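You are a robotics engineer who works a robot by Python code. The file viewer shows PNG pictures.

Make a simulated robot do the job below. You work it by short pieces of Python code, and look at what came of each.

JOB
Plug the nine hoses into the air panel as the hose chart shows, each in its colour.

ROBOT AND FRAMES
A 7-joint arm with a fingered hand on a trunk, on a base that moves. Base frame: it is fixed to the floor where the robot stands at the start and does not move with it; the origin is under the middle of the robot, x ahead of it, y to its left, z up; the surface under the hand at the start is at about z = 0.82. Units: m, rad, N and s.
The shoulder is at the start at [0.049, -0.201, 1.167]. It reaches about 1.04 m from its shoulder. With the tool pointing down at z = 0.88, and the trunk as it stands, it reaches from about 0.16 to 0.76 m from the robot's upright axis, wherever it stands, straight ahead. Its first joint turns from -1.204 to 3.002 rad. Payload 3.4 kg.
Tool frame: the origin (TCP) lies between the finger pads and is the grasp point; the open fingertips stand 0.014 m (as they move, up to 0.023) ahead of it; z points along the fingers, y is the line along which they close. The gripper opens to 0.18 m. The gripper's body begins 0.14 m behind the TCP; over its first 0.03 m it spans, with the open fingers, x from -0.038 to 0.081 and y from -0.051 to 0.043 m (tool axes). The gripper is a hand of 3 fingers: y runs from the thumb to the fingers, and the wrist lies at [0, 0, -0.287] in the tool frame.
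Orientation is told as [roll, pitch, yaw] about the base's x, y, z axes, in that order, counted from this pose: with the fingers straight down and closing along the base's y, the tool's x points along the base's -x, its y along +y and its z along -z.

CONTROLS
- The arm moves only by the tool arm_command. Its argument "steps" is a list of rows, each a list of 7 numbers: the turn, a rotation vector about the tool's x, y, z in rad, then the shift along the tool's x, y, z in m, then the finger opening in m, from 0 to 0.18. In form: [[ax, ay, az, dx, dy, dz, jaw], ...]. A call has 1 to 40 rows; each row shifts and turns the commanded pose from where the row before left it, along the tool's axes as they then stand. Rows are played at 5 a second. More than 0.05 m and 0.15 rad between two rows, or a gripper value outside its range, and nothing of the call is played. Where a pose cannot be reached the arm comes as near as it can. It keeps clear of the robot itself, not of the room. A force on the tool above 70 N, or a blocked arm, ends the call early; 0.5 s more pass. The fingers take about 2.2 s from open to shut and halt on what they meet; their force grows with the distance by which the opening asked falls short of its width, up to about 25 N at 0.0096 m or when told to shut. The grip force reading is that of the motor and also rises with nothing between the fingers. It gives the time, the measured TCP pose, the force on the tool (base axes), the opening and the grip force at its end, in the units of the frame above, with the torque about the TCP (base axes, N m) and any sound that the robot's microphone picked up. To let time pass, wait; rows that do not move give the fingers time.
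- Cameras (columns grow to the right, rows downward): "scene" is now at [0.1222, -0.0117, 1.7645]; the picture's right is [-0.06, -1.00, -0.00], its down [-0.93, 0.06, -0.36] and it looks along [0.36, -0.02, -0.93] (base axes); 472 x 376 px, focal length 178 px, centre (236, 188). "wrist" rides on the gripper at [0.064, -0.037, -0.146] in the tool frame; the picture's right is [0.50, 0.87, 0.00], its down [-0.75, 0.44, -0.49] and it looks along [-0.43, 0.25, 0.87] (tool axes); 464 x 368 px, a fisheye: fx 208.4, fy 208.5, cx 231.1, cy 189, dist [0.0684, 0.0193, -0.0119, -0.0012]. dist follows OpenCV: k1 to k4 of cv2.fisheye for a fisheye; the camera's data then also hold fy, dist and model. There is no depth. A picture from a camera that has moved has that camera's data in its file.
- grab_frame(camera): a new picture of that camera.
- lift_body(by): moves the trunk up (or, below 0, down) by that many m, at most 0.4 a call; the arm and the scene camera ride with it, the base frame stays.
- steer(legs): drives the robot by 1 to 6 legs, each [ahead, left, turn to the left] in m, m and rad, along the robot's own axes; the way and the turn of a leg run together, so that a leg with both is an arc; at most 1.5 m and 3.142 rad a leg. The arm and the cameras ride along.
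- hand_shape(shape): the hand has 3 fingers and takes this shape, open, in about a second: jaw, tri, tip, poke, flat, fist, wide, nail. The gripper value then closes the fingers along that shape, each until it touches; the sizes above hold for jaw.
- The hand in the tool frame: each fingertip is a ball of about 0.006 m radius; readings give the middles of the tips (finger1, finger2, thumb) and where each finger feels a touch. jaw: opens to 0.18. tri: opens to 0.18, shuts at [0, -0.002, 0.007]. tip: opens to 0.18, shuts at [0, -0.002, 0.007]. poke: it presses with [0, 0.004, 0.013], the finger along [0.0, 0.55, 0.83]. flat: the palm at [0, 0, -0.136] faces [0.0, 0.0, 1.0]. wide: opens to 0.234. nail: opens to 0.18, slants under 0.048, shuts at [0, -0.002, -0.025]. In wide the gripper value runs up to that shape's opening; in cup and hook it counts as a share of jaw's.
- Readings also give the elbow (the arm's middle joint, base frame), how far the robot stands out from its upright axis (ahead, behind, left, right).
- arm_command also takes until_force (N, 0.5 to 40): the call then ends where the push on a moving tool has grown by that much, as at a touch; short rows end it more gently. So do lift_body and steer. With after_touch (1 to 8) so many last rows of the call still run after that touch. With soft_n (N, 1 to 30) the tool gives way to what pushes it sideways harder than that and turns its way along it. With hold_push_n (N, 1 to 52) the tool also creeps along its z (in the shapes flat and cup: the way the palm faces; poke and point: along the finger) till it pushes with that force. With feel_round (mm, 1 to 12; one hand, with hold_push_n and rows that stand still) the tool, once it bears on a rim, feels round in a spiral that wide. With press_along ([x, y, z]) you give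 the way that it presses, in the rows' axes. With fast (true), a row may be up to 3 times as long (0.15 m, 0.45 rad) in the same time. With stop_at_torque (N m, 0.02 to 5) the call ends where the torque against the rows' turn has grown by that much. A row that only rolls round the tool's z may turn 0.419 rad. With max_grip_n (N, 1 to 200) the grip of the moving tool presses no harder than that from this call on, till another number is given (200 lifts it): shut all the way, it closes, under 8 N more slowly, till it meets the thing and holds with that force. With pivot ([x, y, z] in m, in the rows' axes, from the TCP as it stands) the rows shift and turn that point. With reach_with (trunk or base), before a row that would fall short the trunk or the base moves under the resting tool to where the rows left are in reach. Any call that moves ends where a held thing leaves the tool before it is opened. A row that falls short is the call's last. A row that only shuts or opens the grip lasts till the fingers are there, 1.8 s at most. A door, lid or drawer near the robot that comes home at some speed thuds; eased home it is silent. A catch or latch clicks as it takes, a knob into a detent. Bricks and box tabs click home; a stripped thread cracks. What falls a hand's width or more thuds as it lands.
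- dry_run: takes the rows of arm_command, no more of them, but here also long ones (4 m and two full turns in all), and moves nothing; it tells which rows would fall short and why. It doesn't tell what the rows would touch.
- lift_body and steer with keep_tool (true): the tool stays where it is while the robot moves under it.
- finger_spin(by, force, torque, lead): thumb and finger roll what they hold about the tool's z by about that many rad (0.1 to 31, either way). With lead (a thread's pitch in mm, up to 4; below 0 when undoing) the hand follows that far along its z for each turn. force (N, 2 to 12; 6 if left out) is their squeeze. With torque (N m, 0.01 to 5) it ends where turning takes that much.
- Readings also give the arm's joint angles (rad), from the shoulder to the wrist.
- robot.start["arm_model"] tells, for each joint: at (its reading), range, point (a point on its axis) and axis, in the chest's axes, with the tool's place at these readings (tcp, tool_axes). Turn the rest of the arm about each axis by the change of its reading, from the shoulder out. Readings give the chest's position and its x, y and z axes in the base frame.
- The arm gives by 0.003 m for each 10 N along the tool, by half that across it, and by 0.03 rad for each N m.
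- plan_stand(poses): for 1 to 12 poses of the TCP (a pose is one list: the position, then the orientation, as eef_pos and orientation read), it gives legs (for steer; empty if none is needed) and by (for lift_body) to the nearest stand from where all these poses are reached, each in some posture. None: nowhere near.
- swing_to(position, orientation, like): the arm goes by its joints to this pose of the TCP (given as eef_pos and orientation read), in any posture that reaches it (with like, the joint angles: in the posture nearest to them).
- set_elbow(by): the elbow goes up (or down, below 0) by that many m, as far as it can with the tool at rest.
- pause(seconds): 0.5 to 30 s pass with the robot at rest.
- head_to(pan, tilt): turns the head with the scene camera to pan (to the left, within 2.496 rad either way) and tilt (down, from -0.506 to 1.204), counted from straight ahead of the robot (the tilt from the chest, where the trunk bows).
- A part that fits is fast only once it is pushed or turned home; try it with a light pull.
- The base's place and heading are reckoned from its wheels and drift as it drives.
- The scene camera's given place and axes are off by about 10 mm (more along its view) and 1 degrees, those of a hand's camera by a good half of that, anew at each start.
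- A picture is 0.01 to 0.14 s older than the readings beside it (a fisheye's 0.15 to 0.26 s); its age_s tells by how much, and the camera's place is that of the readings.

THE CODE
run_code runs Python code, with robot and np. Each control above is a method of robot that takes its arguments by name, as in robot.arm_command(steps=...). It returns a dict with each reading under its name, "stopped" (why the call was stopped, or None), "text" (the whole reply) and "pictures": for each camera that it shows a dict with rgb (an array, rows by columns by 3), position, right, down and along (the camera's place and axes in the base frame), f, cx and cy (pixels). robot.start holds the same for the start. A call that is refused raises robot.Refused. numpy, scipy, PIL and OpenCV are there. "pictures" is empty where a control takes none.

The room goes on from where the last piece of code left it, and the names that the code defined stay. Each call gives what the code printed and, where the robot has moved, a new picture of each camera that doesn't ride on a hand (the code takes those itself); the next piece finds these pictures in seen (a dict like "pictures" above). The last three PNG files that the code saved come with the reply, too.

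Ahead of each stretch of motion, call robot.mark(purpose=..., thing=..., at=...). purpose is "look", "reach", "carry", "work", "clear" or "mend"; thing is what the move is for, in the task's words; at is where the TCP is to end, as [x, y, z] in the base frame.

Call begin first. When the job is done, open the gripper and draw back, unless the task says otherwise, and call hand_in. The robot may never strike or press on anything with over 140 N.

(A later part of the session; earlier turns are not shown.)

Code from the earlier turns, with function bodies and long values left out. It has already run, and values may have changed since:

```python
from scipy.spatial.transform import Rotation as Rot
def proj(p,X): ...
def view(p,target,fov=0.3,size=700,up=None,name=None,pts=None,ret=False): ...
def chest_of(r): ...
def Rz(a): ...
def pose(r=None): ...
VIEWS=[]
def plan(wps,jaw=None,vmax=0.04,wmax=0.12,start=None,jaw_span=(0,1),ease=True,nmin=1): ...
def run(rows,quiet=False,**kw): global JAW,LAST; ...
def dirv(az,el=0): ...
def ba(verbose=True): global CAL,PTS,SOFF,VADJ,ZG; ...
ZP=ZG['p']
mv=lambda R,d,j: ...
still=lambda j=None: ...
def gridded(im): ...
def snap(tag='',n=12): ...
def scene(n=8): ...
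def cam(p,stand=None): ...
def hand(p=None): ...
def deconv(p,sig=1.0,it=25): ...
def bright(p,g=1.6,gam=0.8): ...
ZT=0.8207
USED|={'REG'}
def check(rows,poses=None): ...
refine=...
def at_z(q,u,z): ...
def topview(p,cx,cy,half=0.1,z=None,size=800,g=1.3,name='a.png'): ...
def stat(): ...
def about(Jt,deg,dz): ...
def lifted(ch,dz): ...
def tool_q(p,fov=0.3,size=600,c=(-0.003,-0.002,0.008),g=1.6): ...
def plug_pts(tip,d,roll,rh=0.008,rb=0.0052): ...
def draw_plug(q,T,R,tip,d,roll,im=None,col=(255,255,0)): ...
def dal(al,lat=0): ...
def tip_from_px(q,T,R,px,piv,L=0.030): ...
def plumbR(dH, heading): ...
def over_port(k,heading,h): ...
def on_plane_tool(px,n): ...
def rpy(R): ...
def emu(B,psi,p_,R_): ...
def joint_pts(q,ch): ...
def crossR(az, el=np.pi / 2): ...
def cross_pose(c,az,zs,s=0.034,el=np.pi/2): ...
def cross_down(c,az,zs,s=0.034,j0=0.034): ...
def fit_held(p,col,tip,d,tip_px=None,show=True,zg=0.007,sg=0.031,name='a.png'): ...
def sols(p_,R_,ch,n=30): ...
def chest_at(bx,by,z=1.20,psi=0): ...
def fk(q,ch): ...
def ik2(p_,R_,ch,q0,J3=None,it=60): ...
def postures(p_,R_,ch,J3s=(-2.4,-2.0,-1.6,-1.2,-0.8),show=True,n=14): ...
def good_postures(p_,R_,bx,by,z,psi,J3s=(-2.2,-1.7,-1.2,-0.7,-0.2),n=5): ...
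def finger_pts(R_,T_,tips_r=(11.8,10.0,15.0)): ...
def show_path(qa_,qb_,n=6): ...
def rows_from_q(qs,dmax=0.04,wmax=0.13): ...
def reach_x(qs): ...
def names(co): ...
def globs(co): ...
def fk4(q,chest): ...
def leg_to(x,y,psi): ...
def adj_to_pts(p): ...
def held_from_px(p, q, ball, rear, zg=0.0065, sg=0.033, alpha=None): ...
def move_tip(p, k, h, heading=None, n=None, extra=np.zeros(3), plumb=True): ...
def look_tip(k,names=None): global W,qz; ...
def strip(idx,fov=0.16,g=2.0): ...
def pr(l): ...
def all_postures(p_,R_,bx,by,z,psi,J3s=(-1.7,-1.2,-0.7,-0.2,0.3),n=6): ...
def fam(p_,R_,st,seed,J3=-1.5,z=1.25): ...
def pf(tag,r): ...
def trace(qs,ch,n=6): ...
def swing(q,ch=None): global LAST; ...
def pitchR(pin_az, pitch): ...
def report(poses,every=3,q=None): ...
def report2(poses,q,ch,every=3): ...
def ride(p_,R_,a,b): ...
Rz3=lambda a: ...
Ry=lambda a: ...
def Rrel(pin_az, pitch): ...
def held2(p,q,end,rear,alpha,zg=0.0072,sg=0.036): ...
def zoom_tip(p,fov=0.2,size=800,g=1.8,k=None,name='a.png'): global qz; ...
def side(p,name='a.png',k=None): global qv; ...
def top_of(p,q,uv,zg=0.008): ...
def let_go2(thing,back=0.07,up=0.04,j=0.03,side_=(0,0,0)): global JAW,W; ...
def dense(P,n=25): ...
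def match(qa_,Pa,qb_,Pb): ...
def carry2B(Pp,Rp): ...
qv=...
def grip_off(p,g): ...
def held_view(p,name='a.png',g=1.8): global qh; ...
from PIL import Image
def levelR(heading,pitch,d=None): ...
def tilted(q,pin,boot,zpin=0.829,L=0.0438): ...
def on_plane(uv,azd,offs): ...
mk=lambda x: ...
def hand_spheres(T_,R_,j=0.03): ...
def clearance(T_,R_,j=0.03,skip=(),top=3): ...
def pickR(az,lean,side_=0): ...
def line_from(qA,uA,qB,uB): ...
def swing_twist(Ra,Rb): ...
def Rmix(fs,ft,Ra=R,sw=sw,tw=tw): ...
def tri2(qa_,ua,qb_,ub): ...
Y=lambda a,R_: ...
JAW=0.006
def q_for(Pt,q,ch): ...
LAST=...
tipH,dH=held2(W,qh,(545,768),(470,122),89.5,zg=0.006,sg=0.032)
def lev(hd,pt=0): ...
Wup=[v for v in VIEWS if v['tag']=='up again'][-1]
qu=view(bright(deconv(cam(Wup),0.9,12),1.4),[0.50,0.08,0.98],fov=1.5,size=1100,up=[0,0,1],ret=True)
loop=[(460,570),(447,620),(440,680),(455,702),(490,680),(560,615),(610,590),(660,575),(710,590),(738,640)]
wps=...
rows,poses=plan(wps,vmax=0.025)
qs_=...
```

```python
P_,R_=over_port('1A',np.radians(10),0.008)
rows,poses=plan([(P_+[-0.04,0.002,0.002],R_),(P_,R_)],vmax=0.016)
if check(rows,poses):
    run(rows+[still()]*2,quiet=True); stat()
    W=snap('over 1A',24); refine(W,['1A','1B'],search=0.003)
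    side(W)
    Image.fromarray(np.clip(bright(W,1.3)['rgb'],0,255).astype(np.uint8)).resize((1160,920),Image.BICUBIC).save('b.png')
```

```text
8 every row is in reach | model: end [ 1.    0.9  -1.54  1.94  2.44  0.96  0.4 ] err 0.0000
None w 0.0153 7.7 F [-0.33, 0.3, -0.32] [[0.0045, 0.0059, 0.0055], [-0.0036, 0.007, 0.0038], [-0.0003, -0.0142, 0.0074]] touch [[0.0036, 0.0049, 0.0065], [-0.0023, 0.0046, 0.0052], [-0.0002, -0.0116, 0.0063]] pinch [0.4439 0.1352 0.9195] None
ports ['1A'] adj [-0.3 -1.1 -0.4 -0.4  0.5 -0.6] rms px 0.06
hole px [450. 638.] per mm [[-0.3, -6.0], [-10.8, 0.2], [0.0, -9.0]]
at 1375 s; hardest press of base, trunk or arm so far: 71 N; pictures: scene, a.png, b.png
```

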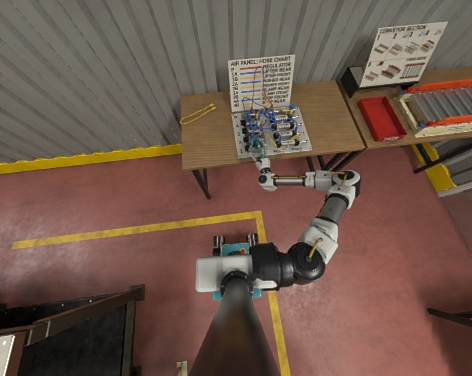

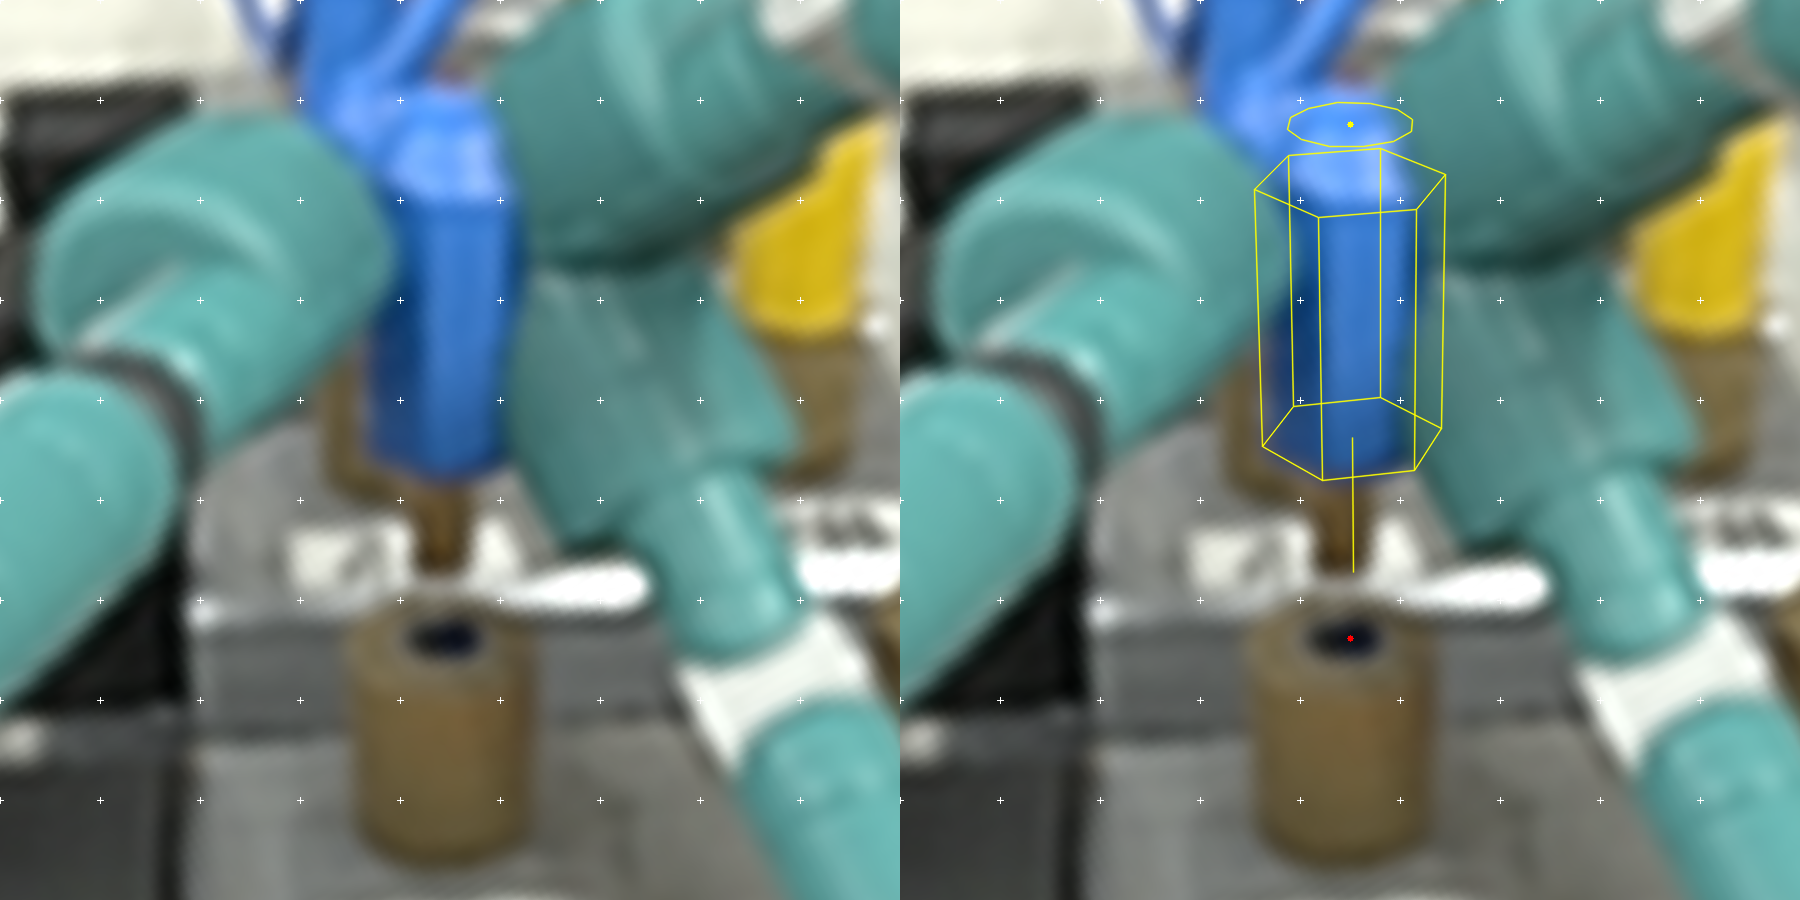

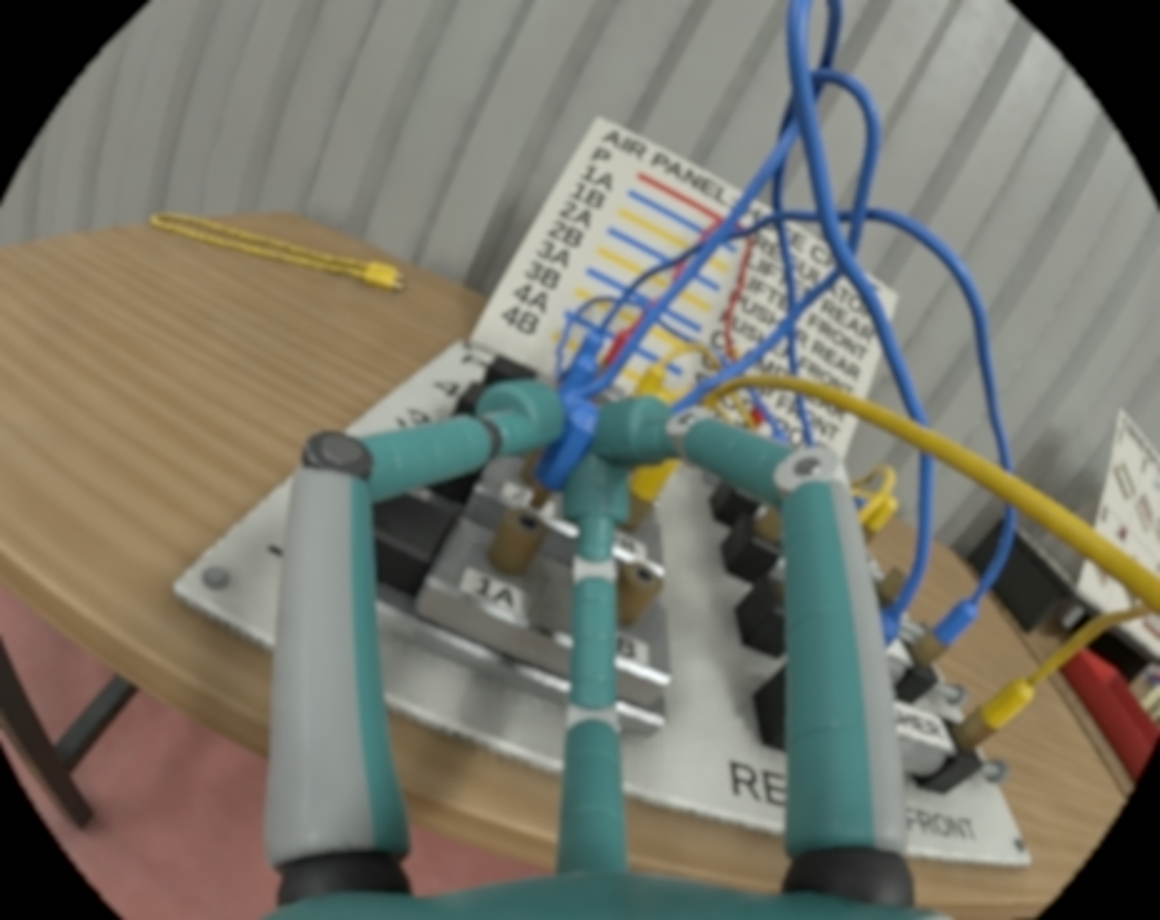

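```python
for al in (87,93): held2(W,qv,(442,564),(440,108),al,zg=0.006,sg=0.032)
tipH,dH=held2(W,qv,(442,564),(440,108),90,zg=0.006,sg=0.032)
```

```text
tip [-31.3  -2.3   7.7] az 175.2 len 44.6 tip-port [0.9 0.7 7.6] dir [ 0.045 -0.003 -0.999]
tip [-29.2  -3.1   4.3] az 176.3 len 42.0 tip-port [-2.5  0.8  9.7] dir [-0.061 -0.    -0.998]
tip [-30.3  -2.7   6. ] az 175.8 len 43.2 tip-port [-0.8  0.8  8.6] dir [-0.008 -0.002 -1.   ]
at 1375 s; hardest press of base, trunk or arm so far: 71 N; pictures: none, as the robot has not moved
```

```python
tipH,dH=held2(W,qv,(442,564),(440,108),88.5,zg=0.006,sg=0.032); adj1=W['adj']
robot.mark(purpose='work',thing='blue hose plug into valve port 1A',at=[float(v) for v in pose()[0]-[0,0,0.0215]])
T0_,R=pose()
run([mv(R,[0,-0.0001,-0.002],JAW)]*2+[mv(R,[0,0,-0.0015],JAW)]*8+[still()]*2,quiet=True,until_force=2.5); stat(); print('went',((pose()[0]-T0_)*1000).round(1))
W=snap('at 1A',24); W['adj']=adj1; side(W)
```

```text
tip [-30.8  -2.5   6.8] az 175.5 len 43.9 tip-port [0.1 0.7 8.1] dir [ 0.019 -0.002 -1.   ]
stopped in row 7: the force on the tool changed by as much as was asked; the commanded pose now lies on the row's line, as far along as the tool got w 0.0153 10.1 F [-0.3, -0.3, -0.7] [[0.0045, 0.0059, 0.0055], [-0.0034, 0.0068, 0.0043], [-0.0003, -0.0142, 0.0074]] touch [[0.0029, 0.005, 0.0059], [-0.0012, 0.0063, 0.0045], [0.0002, -0.0112, 0.0067]] pinch [0.4445 0.1346 0.913 ] None
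went [ 0.6 -0.6 -6.5]
hole px [450. 645.] per mm [[-0.3, -5.9], [-11.0, 0.2], [0.0, -9.3]]
at 1377 s; hardest press of base, trunk or arm so far: 71 N; pictures: scene, a.png
```

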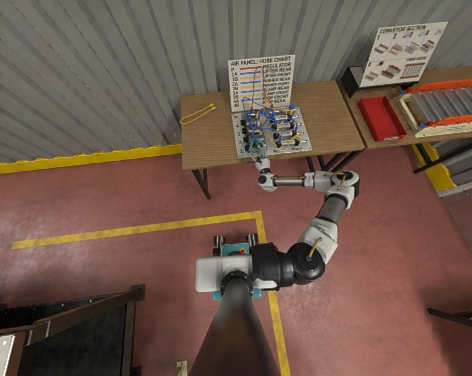

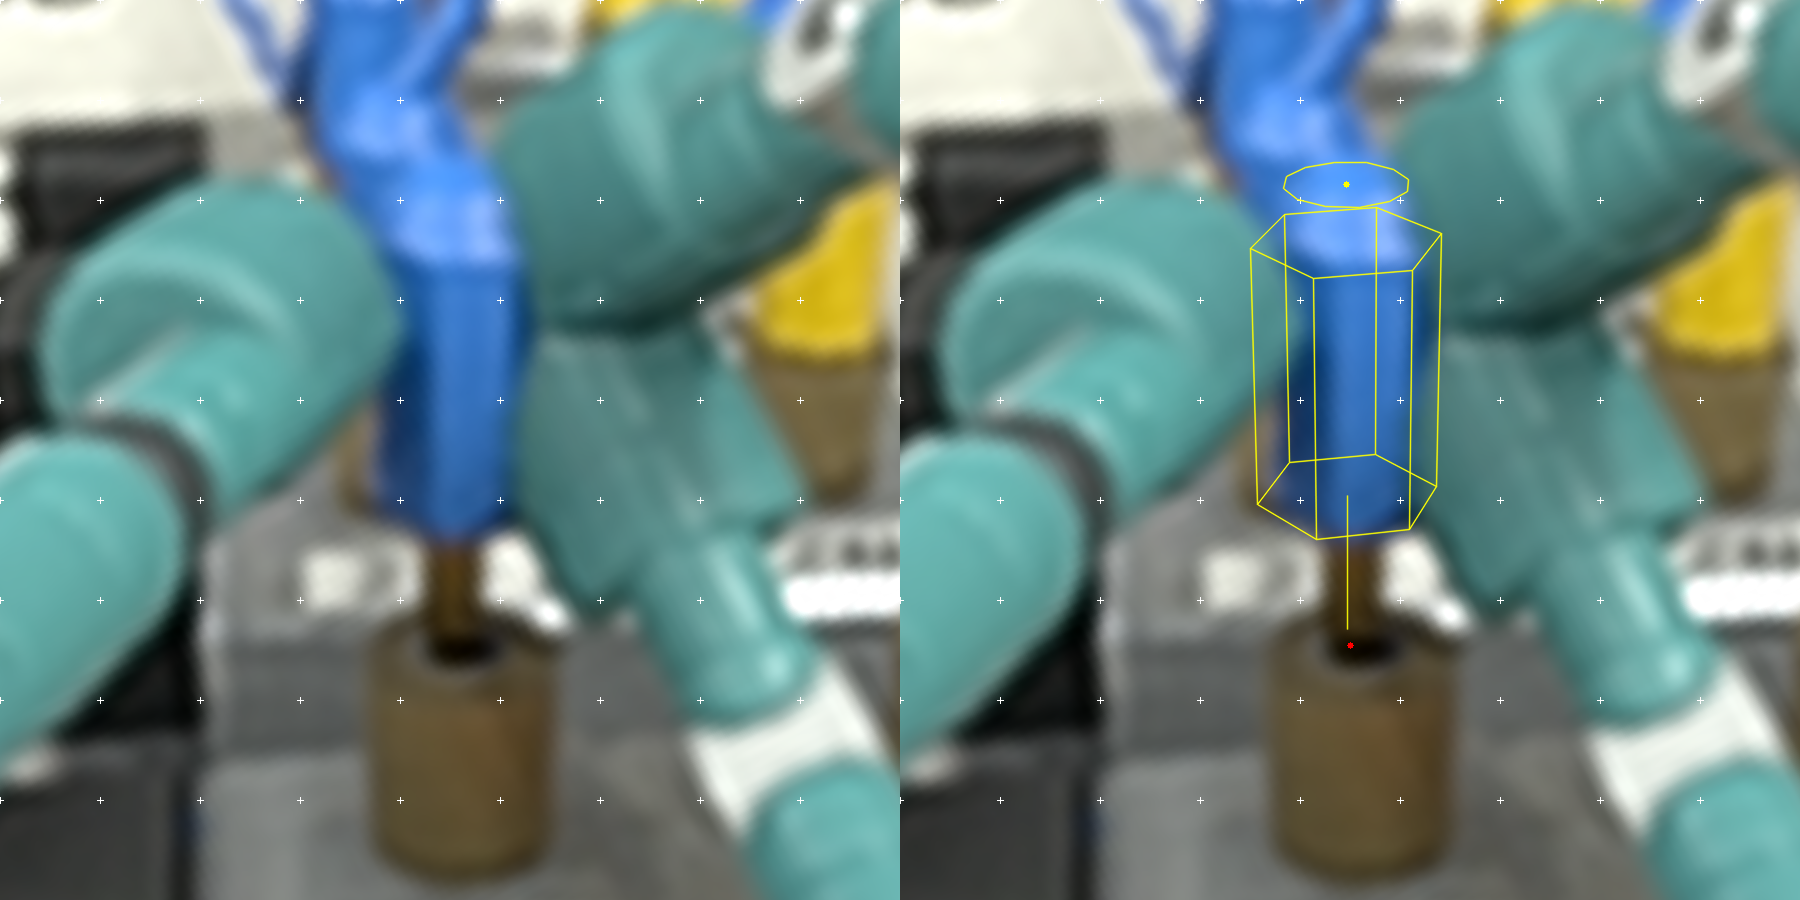

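```python
T0_,R=pose()
run([mv(R,[-0.0011,-0.0005,0.0002],JAW),mv(R,[-0.0012,-0.0004,0],JAW),still()]+[mv(R,[0,0,-0.0012],JAW)]*7+[still()]*2,quiet=True,until_force=2.5); stat(); print('went',((pose()[0]-T0_)*1000).round(1))
W=snap('at 1A',24); W['adj']=adj1; side(W)
```

```text
stopped in row 9: the force on the tool changed by as much as was asked; the commanded pose now lies on the row's line, as far along as the tool got w 0.0152 9.9 F [0.3, -0.2, 1.4] [[0.0045, 0.0059, 0.0055], [-0.0034, 0.0068, 0.0043], [-0.0003, -0.0142, 0.0074]] touch [[0.0028, 0.0048, 0.0068], [-0.0017, 0.0048, 0.0048], [0.0001, -0.0114, 0.0062]] pinch [0.4404 0.1331 0.9074] None
went [-4.1 -1.5 -5.6]
hole px [450. 648.] per mm [[-0.2, -5.6], [-10.9, 0.1], [0.0, -9.5]]
at 1379 s; hardest press of base, trunk or arm so far: 71 N; pictures: scene, a.png
```

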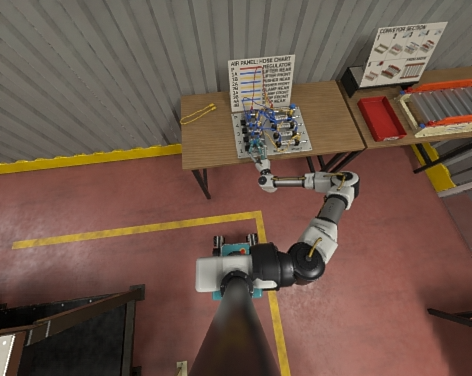

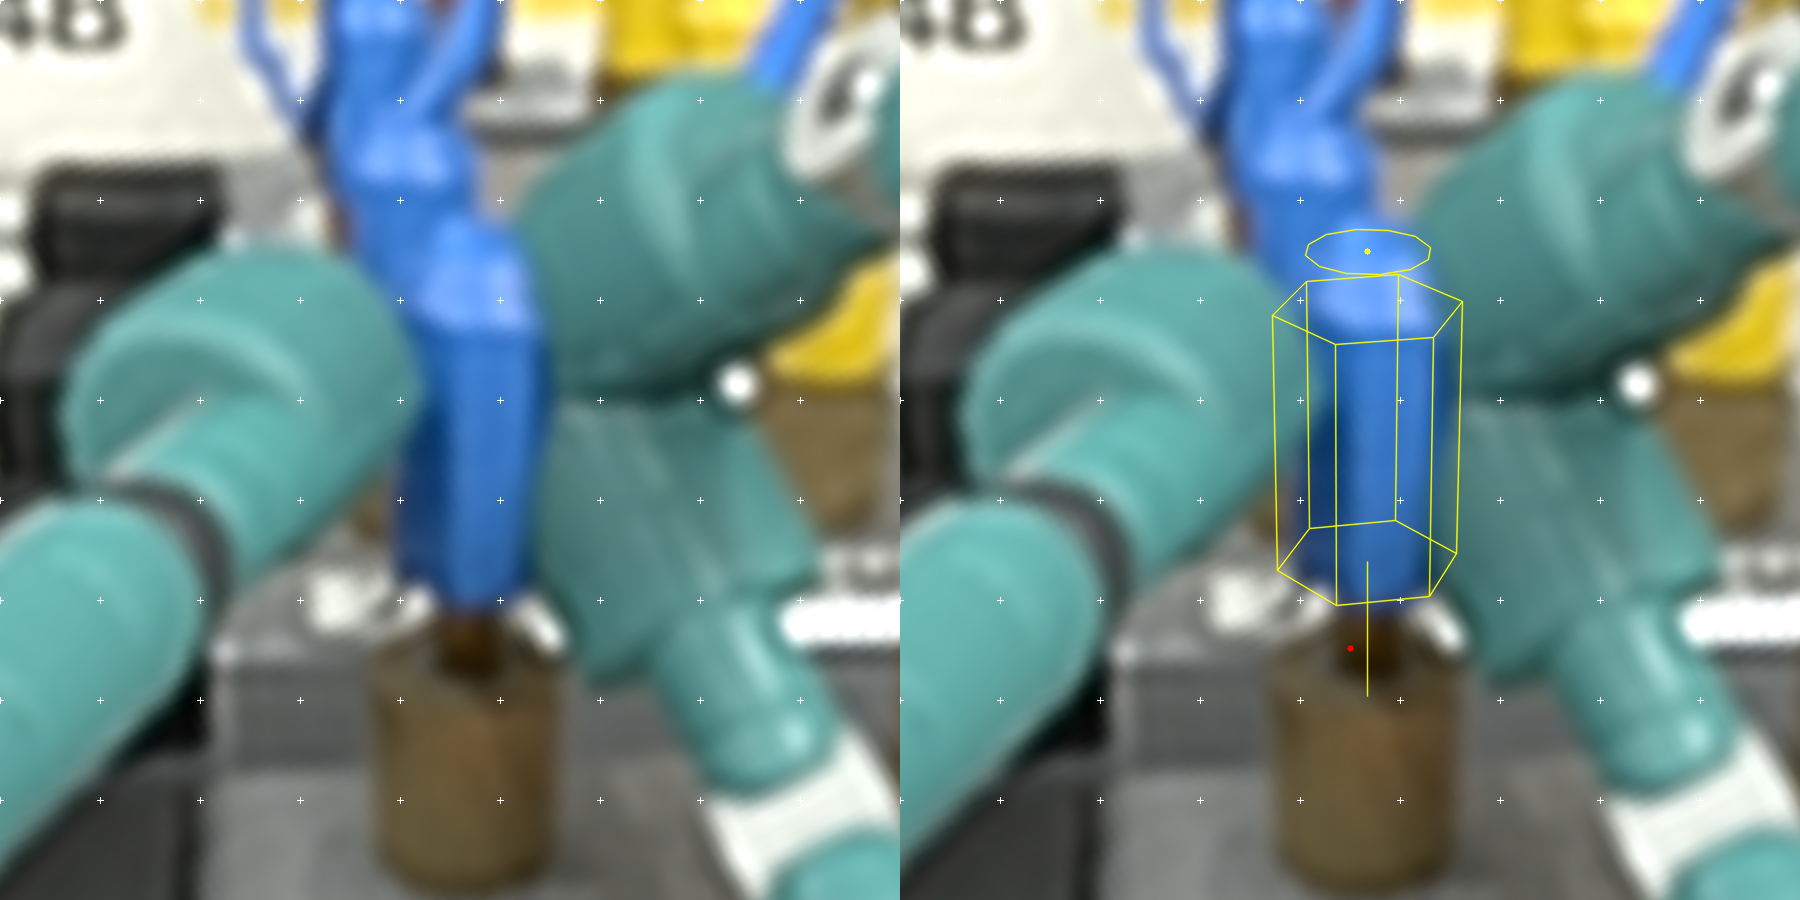

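```python
grip_off(W,[0.0005,-0.003,0.006]); print('hole seen at (467,662), model',proj(qv,PTS['1A']).round())
hole=at_z(qv,np.array([467,662.]),PTS['1A'][2]); print('hole by picture - model',((hole-PTS['1A'])*1000).round(1))
Th,Rh=hand(W); print('grip-hole',((Th+Rh@np.array([0.0005,-0.003,0.006])-hole)*1000).round(1))
```

```text
grip-port [-3.6 -3.3 28.1]
hole seen at (467,662), model [450. 648.]
hole by picture - model [-2.5 -1.5  0. ]
grip-hole [-1.1 -1.8 28.1]
at 1379 s; hardest press of base, trunk or arm so far: 71 N; pictures: none, as the robot has not moved
```

```python
T1_,R=pose(); JAW=0.006
rows=[mv(R,[0.0005,0,-0.001],JAW)]*2+[mv(R,[0,0,-0.0015],JAW)]*9+[still()]*2
run(rows,quiet=True,max_grip_n=15,until_force=15); stat(); print('went',((pose()[0]-T1_)*1000).round(1),LAST.get('heard'),LAST['wrist_torque'])
W=snap('at 1A',24); W['adj']=adj1; side(W)
```

```text
None w 0.0133 14.9 F [-1.05, 1.27, 13.13] [[0.0055, 0.0047, 0.0043], [-0.0009, 0.0061, 0.004], [-0.0003, -0.0142, 0.0074]] touch [[0.0039, 0.0043, 0.0065], None, [0.0001, -0.0112, 0.007]] pinch [0.4422 0.1348 0.9007] None
went [ 1.8  1.7 -6.8] None [0.1, -0.1, 0.0]
hole px [450. 658.] per mm [[-0.3, -5.4], [-11.3, 0.1], [0.0, -10.0]]
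at 1382 s; hardest press of base, trunk or arm so far: 71 N; pictures: scene, a.png
```

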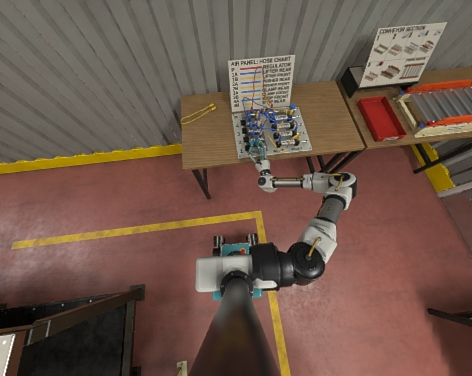

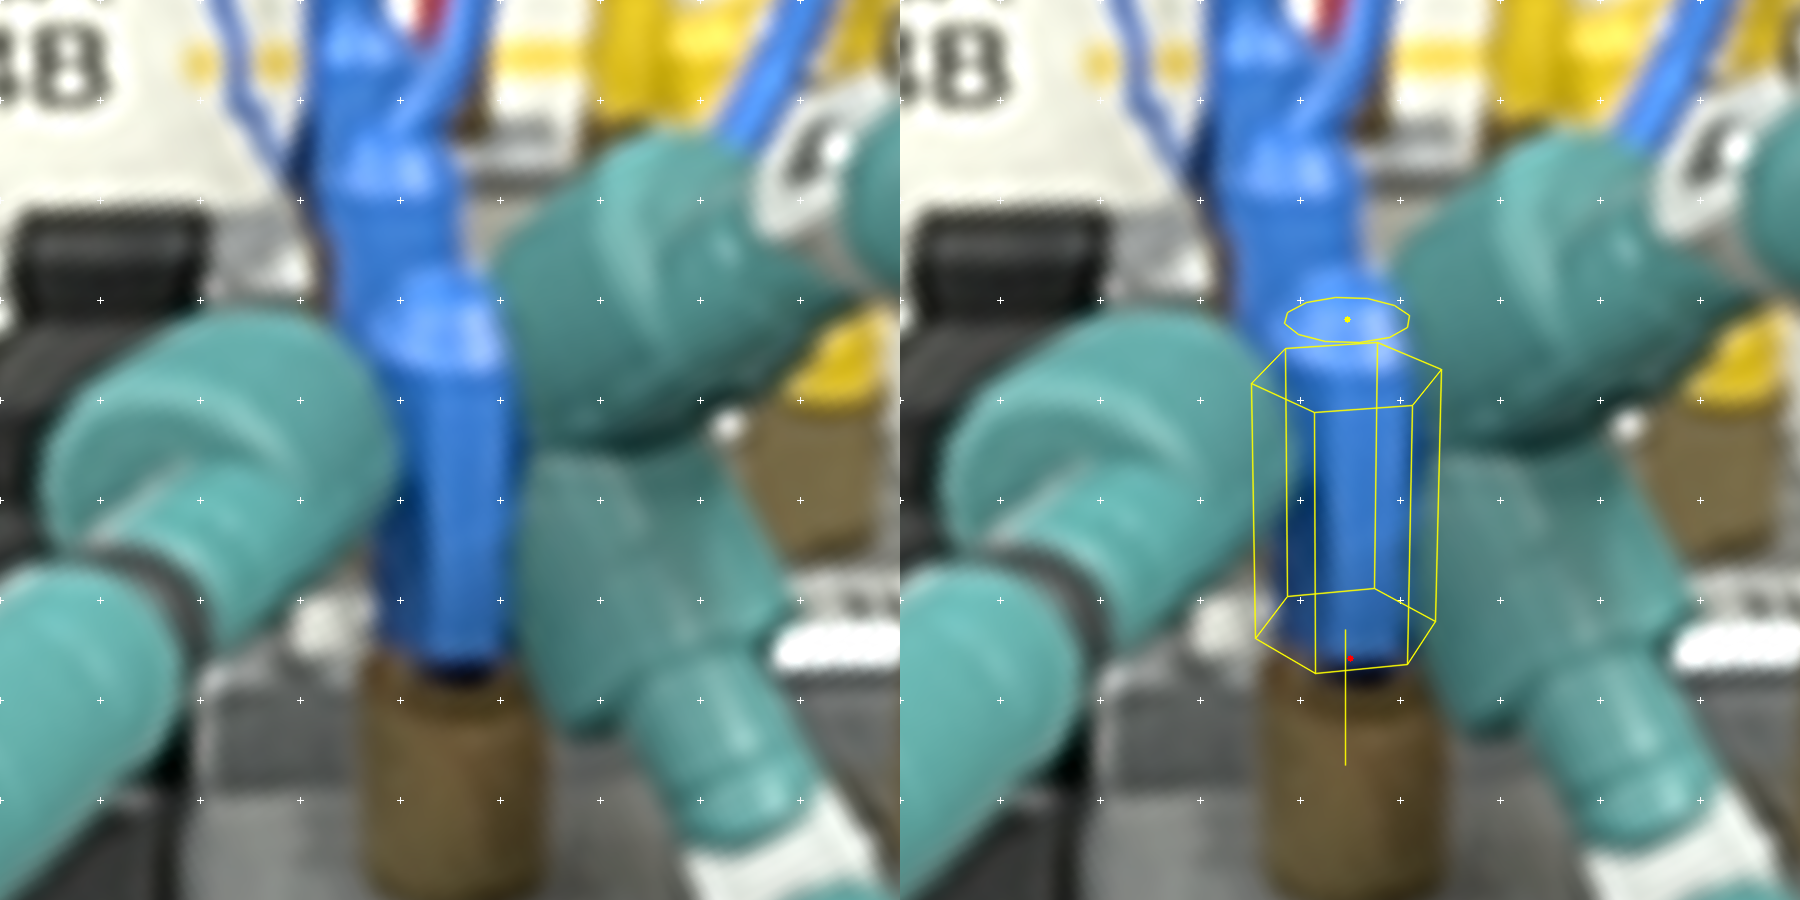

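```python
T1_,R=pose(); JAW=0.005
rows=[mv(R,[0,-0.0004,-0.001],JAW)]*3+[mv(R,[0,0,-0.001],JAW)]*3+[still()]*2
run(rows,quiet=True,max_grip_n=20,until_force=8); stat(); print('went',((pose()[0]-T1_)*1000).round(1),LAST.get('heard'),LAST['wrist_torque'])
W=snap('at 1A',24); W['adj']=adj1; side(W)
```

```text
None w 0.013 20.0 F [-3.18, 3.36, 16.23] [[0.0047, 0.0042, 0.005], [-0.0001, 0.0058, 0.0039], [-0.0003, -0.0142, 0.0074]] touch [None, [-0.035, 0.0218, -0.025], [0.0004, -0.0111, 0.0071]] pinch [0.4417 0.1349 0.8969] snap
went [-0.5  0.1 -3.8] snap [-0.03, 0.18, 0.0]
hole px [450. 661.] per mm [[-0.3, -5.2], [-11.3, 0.1], [0.0, -10.1]]
at 1384 s; hardest press of base, trunk or arm so far: 71 N; pictures: scene, a.png
```

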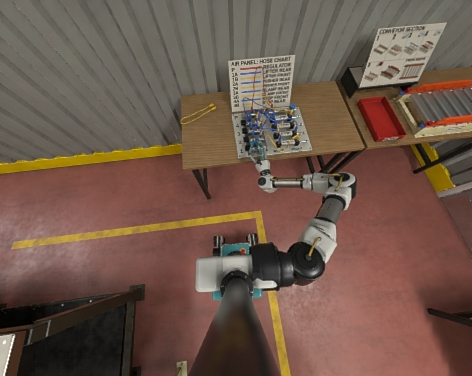

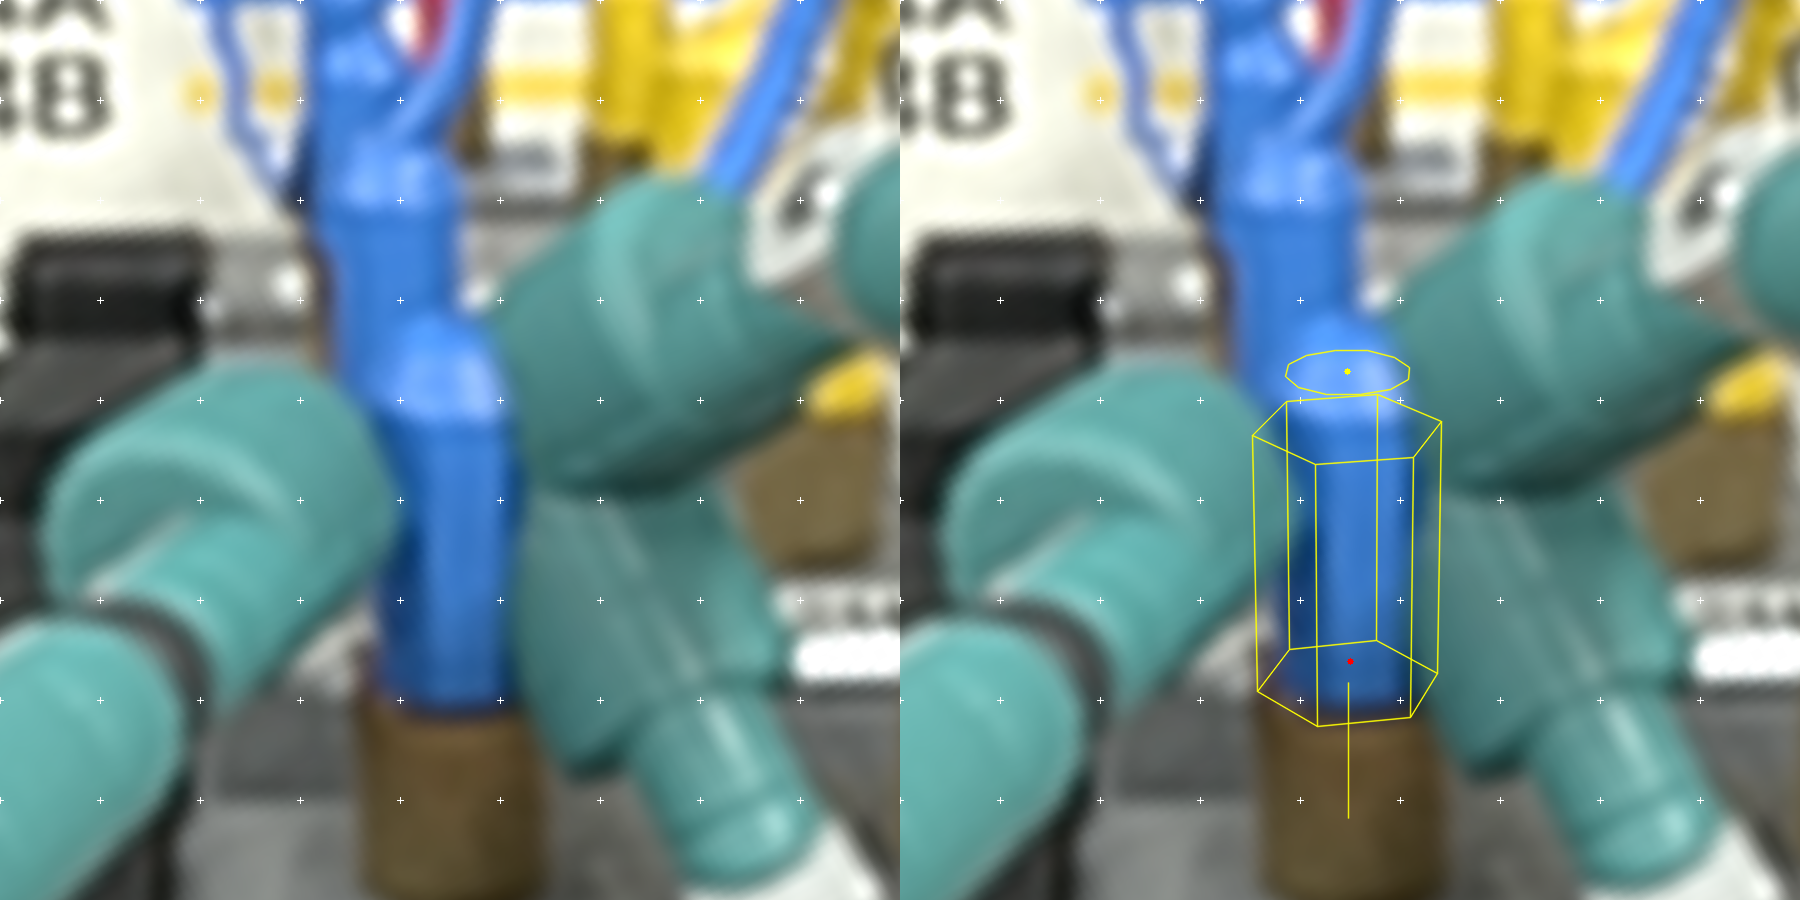

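```python
USED.add('1A') if isinstance(USED,set) else USED.append('1A')
T,R=pose(); b=-R[:,2]*[1,1,0]; b/=np.linalg.norm(b)
r1=[mv(R,[0,0,0.007],0.016),mv(R,[0,0,0.005],0.021),mv(R,b*0.005+[0,0,0.005],0.026)]; JAW=0.026
T1=T+[0,0,0.008]+b*0.005
rows,_=plan([(T1+b*0.05+[0,0.004,0.008],R),(T1+b*0.10+[0,0.03,0.025],R)],start=(T1,R),vmax=0.02)
robot.mark(purpose='clear',thing='blue hose plug in valve port 1A',at=[float(v) for v in T1+b*0.10+[0,0.03,0.025]])
if check(r1+rows):
    run(r1+rows+[still()]*2,quiet=True); stat()
    W=snap('released',16); refine(W,['1B'],search=0.004)
    qw=view(bright(deconv(cam(W),0.9,12),1.4),[0.47,0.08,0.95],fov=1.3,size=1100,up=[0,0,1],ret=True)
    Image.fromarray(gridded(qw['rgb'])).save('a.png')
    S=scene(24); topview(S,0.72,0.48,half=0.2,z=ZP,name='b.png'); print(LAST['joint angles'])
```

```text
11 every row is in reach
None w 0.0247 0.0 F [0.01, 0.09, 0.21] [[0.0162, 0.0097, 0.0067], [-0.0172, 0.0105, 0.0063], [0.0006, -0.019, 0.0073]] touch None pinch [0.3385 0.144  0.9303] None
no ports
[1.314, 0.908, -2.056, 2.253, 2.424, 1.368, 0.48]
at 1387 s; hardest press of base, trunk or arm so far: 71 N; pictures: scene, a.png, b.png
```

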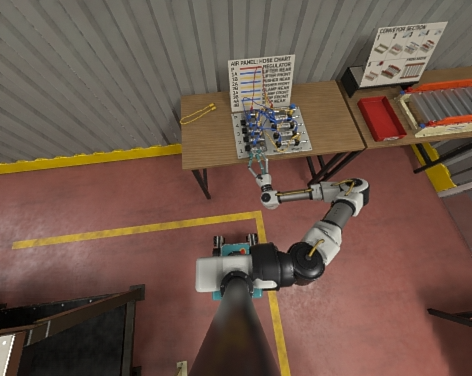

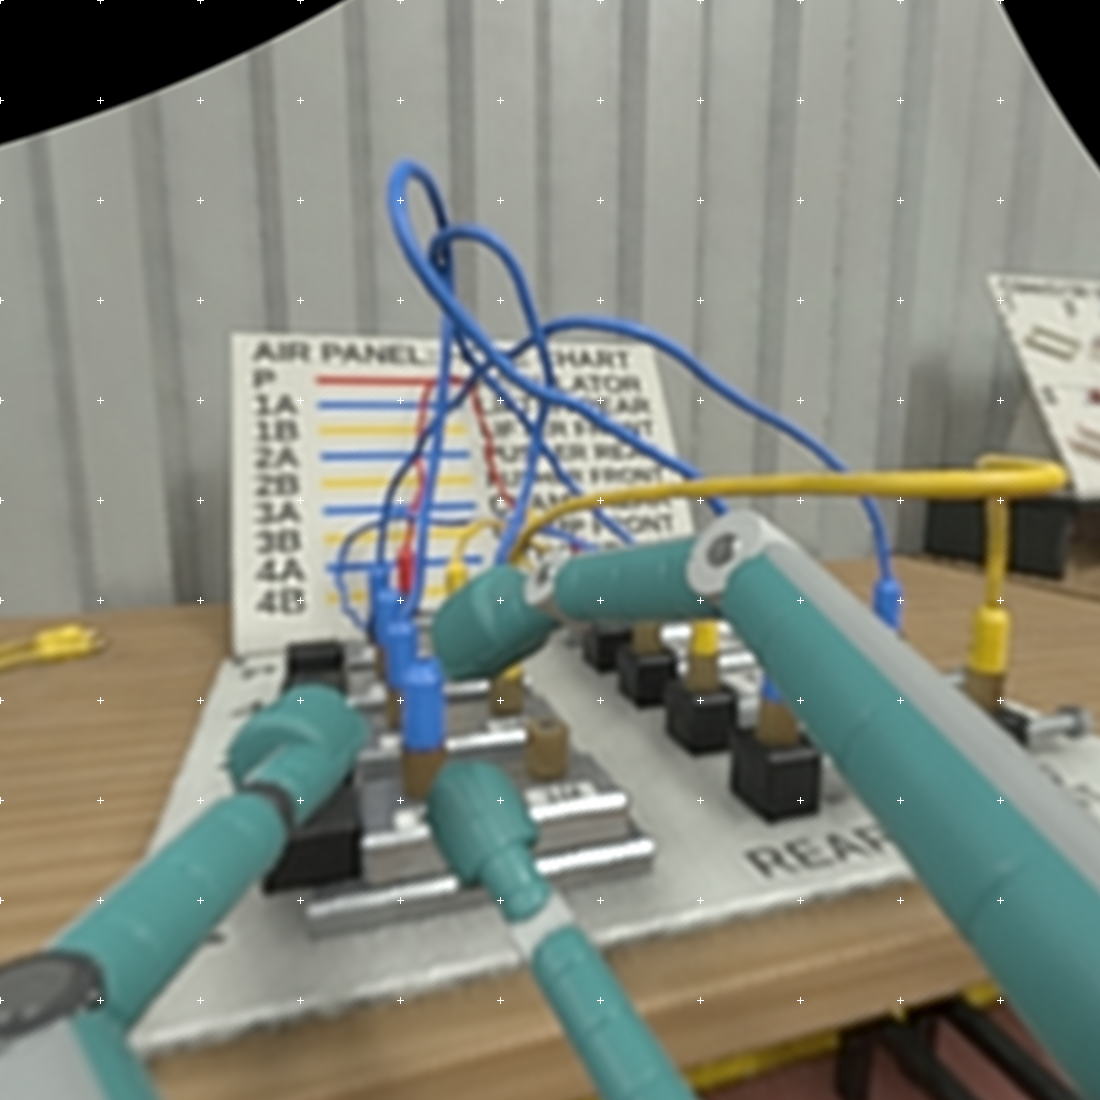

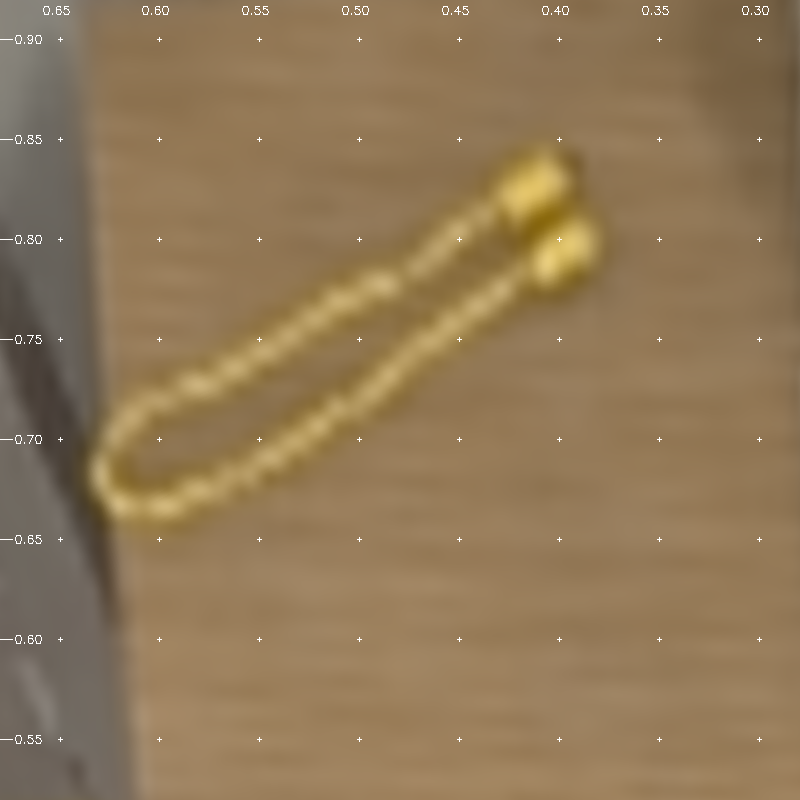

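```python
cY=np.array([0.793,0.396]); azY=np.radians(-58)
PY,RY=cross_pose(cY,azY,ZT,s=0.033)
apex=np.array([0.48,0.15,1.10]); leg=np.array([0.375,0.53])
def segd(p,a,b): t=np.clip((p-a)@(b-a)/((b-a)@(b-a)),0,1); return np.linalg.norm(p-a-t*(b-a))
for st in [(0.12,0.25,0),(0.10,0.28,0.2),(0.08,0.32,0.2),(0.06,0.42,0.0),(0.04,0.42,0.15),(0.03,0.36,0.25),(0.0,0.45,0.2)]:
    cs=[np.array(st[:2])+Rz(st[2])[:2,:2]@[0.205,s_*0.16] for s_ in (1,-1)]
    for J3 in (-1.6,-2.0):
        q,e,el,fe,w=fam(PY,RY,st,np.array([1.5,0.1,-1.6,1.0,1.3,-1.5,0.6]),J3)
        print(st,J3,q.round(2).tolist(),'e%.3f'%e,'el',el.round(2).tolist(),'fe',fe.round(2).tolist(),'apex %.2f'%segd(apex,el,fe),'caster %.3f'%min(np.linalg.norm(c-leg) for c in cs))
```

```text
(0.12, 0.25, 0) -1.6 [1.4, -0.24, -1.6, 0.69, 1.43, -1.43, 0.38] e0.000 el [0.51, 0.18, 1.18] fe [0.71, 0.47, 1.12] apex 0.09 caster 0.130
(0.12, 0.25, 0) -2.0 [1.55, -0.28, -2.0, 0.68, 1.87, -1.27, 0.37] e0.000 el [0.51, 0.19, 1.22] fe [0.71, 0.47, 1.12] apex 0.13 caster 0.130
(0.1, 0.28, 0.2) -1.6 [1.42, 0.17, -1.6, 1.05, 1.44, -1.42, 0.53] e0.000 el [0.54, 0.14, 1.18] fe [0.7, 0.45, 1.12] apex 0.10 caster 0.118
(0.1, 0.28, 0.2) -2.0 [1.61, 0.12, -2.0, 1.04, 1.81, -1.21, 0.52] e0.000 el [0.55, 0.15, 1.24] fe [0.7, 0.45, 1.12] apex 0.16 caster 0.118
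(0.08, 0.32, 0.2) -1.6 [1.42, 0.22, -1.6, 1.03, 1.46, -1.42, 0.46] e0.000 el [0.53, 0.15, 1.18] fe [0.7, 0.46, 1.12] apex 0.09 caster 0.126
(0.08, 0.32, 0.2) -2.0 [1.61, 0.18, -2.0, 1.03, 1.81, -1.21, 0.45] e0.000 el [0.53, 0.17, 1.24] fe [0.7, 0.46, 1.12] apex 0.15 caster 0.126
(0.06, 0.42, 0.0) -1.6 [1.42, 0.05, -1.6, 0.78, 1.47, -1.41, 0.18] e0.000 el [0.47, 0.24, 1.18] fe [0.72, 0.48, 1.12] apex 0.12 caster 0.121
(0.06, 0.42, 0.0) -2.0 [1.57, 0.0, -2.0, 0.76, 1.87, -1.25, 0.16] e0.000 el [0.47, 0.25, 1.22] fe [0.72, 0.49, 1.12] apex 0.16 caster 0.121
(0.04, 0.42, 0.15) -1.6 [1.43, 0.25, -1.6, 0.89, 1.49, -1.41, 0.24] e0.000 el [0.48, 0.22, 1.18] fe [0.72, 0.48, 1.12] apex 0.11 caster 0.175
(0.04, 0.42, 0.15) -2.0 [1.59, 0.21, -2.0, 0.88, 1.85, -1.23, 0.21] e0.000 el [0.48, 0.24, 1.23] fe [0.72, 0.48, 1.12] apex 0.16 caster 0.175
(0.03, 0.36, 0.25) -1.6 [1.43, 0.25, -1.6, 0.82, 1.5, -1.4, 0.28] e0.000 el [0.49, 0.21, 1.18] fe [0.71, 0.48, 1.12] apex 0.10 caster 0.189
(0.03, 0.36, 0.25) -2.0 [1.58, 0.21, -2.0, 0.81, 1.87, -1.24, 0.25] e0.000 el [0.49, 0.22, 1.23] fe [0.71, 0.48, 1.12] apex 0.15 caster 0.189
(0.0, 0.45, 0.2) -1.6 [1.43, 0.2, -1.6, 0.57, 1.54, -1.4, 0.02] e0.000 el [0.45, 0.29, 1.19] fe [0.73, 0.49, 1.12] apex 0.17 caster 0.237
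(0.0, 0.45, 0.2) -2.0 [1.53, 0.16, -2.0, 0.55, 1.92, -1.29, -0.01] e0.000 el [0.45, 0.31, 1.21] fe [0.74, 0.5, 1.12] apex 0.19 caster 0.237
at 1387 s; hardest press of base, trunk or arm so far: 71 N; pictures: none, as the robot has not moved
```

```python
ST3=(0.04,0.50,0.15); ch=chest_of(LAST); q0=np.array(LAST['joint angles']); st4=tuple(LAST['robot x, y, heading'])
print(fam(PY,RY,ST3,np.array([1.5,0.1,-1.6,1.0,1.3,-1.5,0.6]),-1.8))
Pt=np.array([0.33,0.28,1.02]); qT=fam(Pt,crossR(azY-0.15),st4,np.array([1.8,0.5,-1.8,1.7,1.7,-1.45,0.6]),-1.85)[0]; print(qT.round(2))
Tn0=fk(q0,ch)[0][7]
qs=[q0]+[q_for(Tn0+(Pt-Tn0)*f+np.array([-0.01,0.13,0.03])*np.sin(np.pi*f),q0+(qT-q0)*f,ch) for f in np.linspace(0,1,11)[1:]]
print(np.round(qs,2))
rows,poses=rows_from_q(qs,wmax=0.125); rows=[list(r[:6])+[0.03] for r in rows]; report(poses,every=3); ok=check(rows,poses)
```

```text
(array([ 1.51937193,  0.41528985, -1.8       ,  1.01923122,  1.64770341,
       -1.30474492,  0.19335289]), np.float64(1.5441161289408184e-05), array([0.47633411, 0.23948518, 1.21345902]), array([0.7192316 , 0.48251886, 1.12240664]), array([0.79436769, 0.40221536, 1.06742296]))
[ 1.93  0.36 -1.85  1.63  1.87 -1.4   0.78]
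[[ 1.31  0.91 -2.06  2.25  2.42  1.37  0.48]
 [ 1.36  0.95 -2.04  2.27  2.37  1.09  0.51]
 [ 1.41  0.97 -2.01  2.25  2.31  0.82  0.54]
 [ 1.49  0.96 -1.99  2.2   2.26  0.54  0.57]
 [ 1.58  0.92 -1.97  2.13  2.2   0.26  0.6 ]
 [ 1.68  0.87 -1.95  2.06  2.15 -0.01  0.63]
 [ 1.77  0.8  -1.93  1.99  2.09 -0.29  0.66]
 [ 1.86  0.71 -1.91  1.92  2.03 -0.57  0.69]
 [ 1.93  0.61 -1.89  1.84  1.98 -0.84  0.72]
 [ 1.95  0.49 -1.87  1.75  1.92 -1.12  0.75]
 [ 1.94  0.36 -1.85  1.64  1.87 -1.4   0.78]]
0 tcp [0.33, 0.15, 0.94] q [1.24, 0.95, -1.96, 2.25, 2.4, 1.26, 0.46] e0.000 el [-0.02, -0.2, 1.14] fe [0.04, 0.13, 1.04] w [0.11, 0.1, 0.94]
3 tcp [0.33, 0.22, 0.96] q [1.19, 1.02, -1.8, 2.25, 2.35, 0.87, 0.44] e0.000 el [-0.04, -0.22, 1.14] fe [0.06, 0.11, 1.06] w [0.13, 0.1, 0.96]
6 tcp [0.33, 0.28, 0.98] q [1.27, 1.01, -1.75, 2.19, 2.32, 0.48, 0.45] e0.000 el [-0.03, -0.22, 1.16] fe [0.1, 0.11, 1.09] w [0.17, 0.11, 0.99]
9 tcp [0.32, 0.32, 0.99] q [1.48, 0.95, -1.84, 2.11, 2.27, 0.16, 0.5] e0.000 el [0.0, -0.2, 1.2] fe [0.14, 0.12, 1.13] w [0.21, 0.12, 1.04]
12 tcp [0.32, 0.34, 1.01] q [1.64, 0.87, -1.88, 2.03, 2.05, -0.14, 0.68] e0.000 el [0.03, -0.18, 1.24] fe [0.16, 0.14, 1.17] w [0.25, 0.14, 1.09]
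15 tcp [0.32, 0.35, 1.01] q [1.63, 0.8, -1.7, 1.95, 1.89, -0.55, 0.76] e0.000 el [0.05, -0.16, 1.25] fe [0.18, 0.16, 1.22] w [0.29, 0.16, 1.15]
18 tcp [0.32, 0.33, 1.01] q [1.66, 0.69, -1.61, 1.87, 1.81, -0.93, 0.78] e0.000 el [0.07, -0.13, 1.26] fe [0.2, 0.2, 1.27] w [0.31, 0.19, 1.2]
21 tcp [0.33, 0.31, 1.02] q [1.72, 0.56, -1.6, 1.77, 1.76, -1.26, 0.79] e0.000 el [0.1, -0.08, 1.28] fe [0.21, 0.25, 1.3] w [0.32, 0.23, 1.23]
24 tcp [0.33, 0.28, 1.02] q [1.79, 0.4, -1.67, 1.65, 1.74, -1.52, 0.8] e0.000 el [0.12, -0.03, 1.31] fe [0.23, 0.31, 1.3] w [0.33, 0.27, 1.25]
25 tcp [0.33, 0.28, 1.02] q [1.8, 0.39, -1.67, 1.64, 1.74, -1.53, 0.8] e0.000 el [0.12, -0.03, 1.31] fe [0.23, 0.31, 1.3] w [0.33, 0.28, 1.25]
26 every row is in reach | model: end [ 1.8   0.39 -1.67  1.64  1.74 -1.53  0.8 ] err 0.0000
at 1387 s; hardest press of base, trunk or arm so far: 71 N; pictures: scene
```

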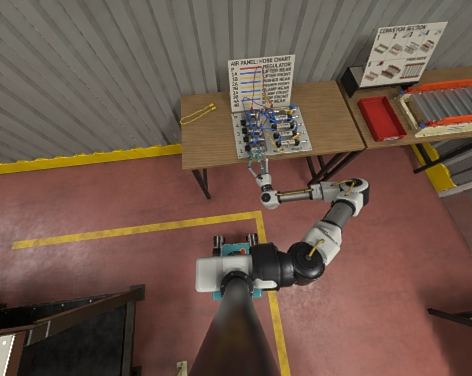

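```python
robot.mark(purpose='reach',thing='yellow hose plug for valve port 1B',at=[0.793,0.40,0.835])
run(rows,quiet=True); stat(); print(LAST['joint angles'],LAST['elbow'])
if LAST['joint angles'][5]<-1 and LAST['joint angles'][4]>1:
    LAST=robot.steer(legs=[leg_to(*ST3)]); print(LAST['stopped'],LAST['robot x, y, heading'],LAST['eef_pos'],LAST['joint angles'],LAST['elbow'])
    CUR=15; SOFF[CUR]=np.zeros(3); PORT='1B'
    W=snap('over Y3',12); topview(W,0.78,0.43,half=0.1,z=ZP,name='a.png')
    Image.fromarray(np.clip(bright(W,1.3)['rgb'],0,255).astype(np.uint8)).resize((1160,920),Image.BICUBIC).save('b.png')
```

```text
None w 0.029 0.1 F [-0.6, 0.3, 0.6] [[0.0183, 0.0108, 0.0064], [-0.0186, 0.0111, 0.0067], [-0.0005, -0.0207, 0.0083]] touch None pinch [0.3317 0.2741 1.0109] None
[1.902, 0.377, -1.805, 1.653, 1.829, -1.424, 0.798] [0.1161, -0.0211, 1.346]
None [0.0297, 0.4956, 0.155] [0.6282, 0.5755, 1.0167] [1.902, 0.377, -1.805, 1.656, 1.829, -1.422, 0.799] [0.4589, 0.2472, 1.3472]
at 1395 s; hardest press of base, trunk or arm so far: 71 N; pictures: scene, a.png, b.png
```

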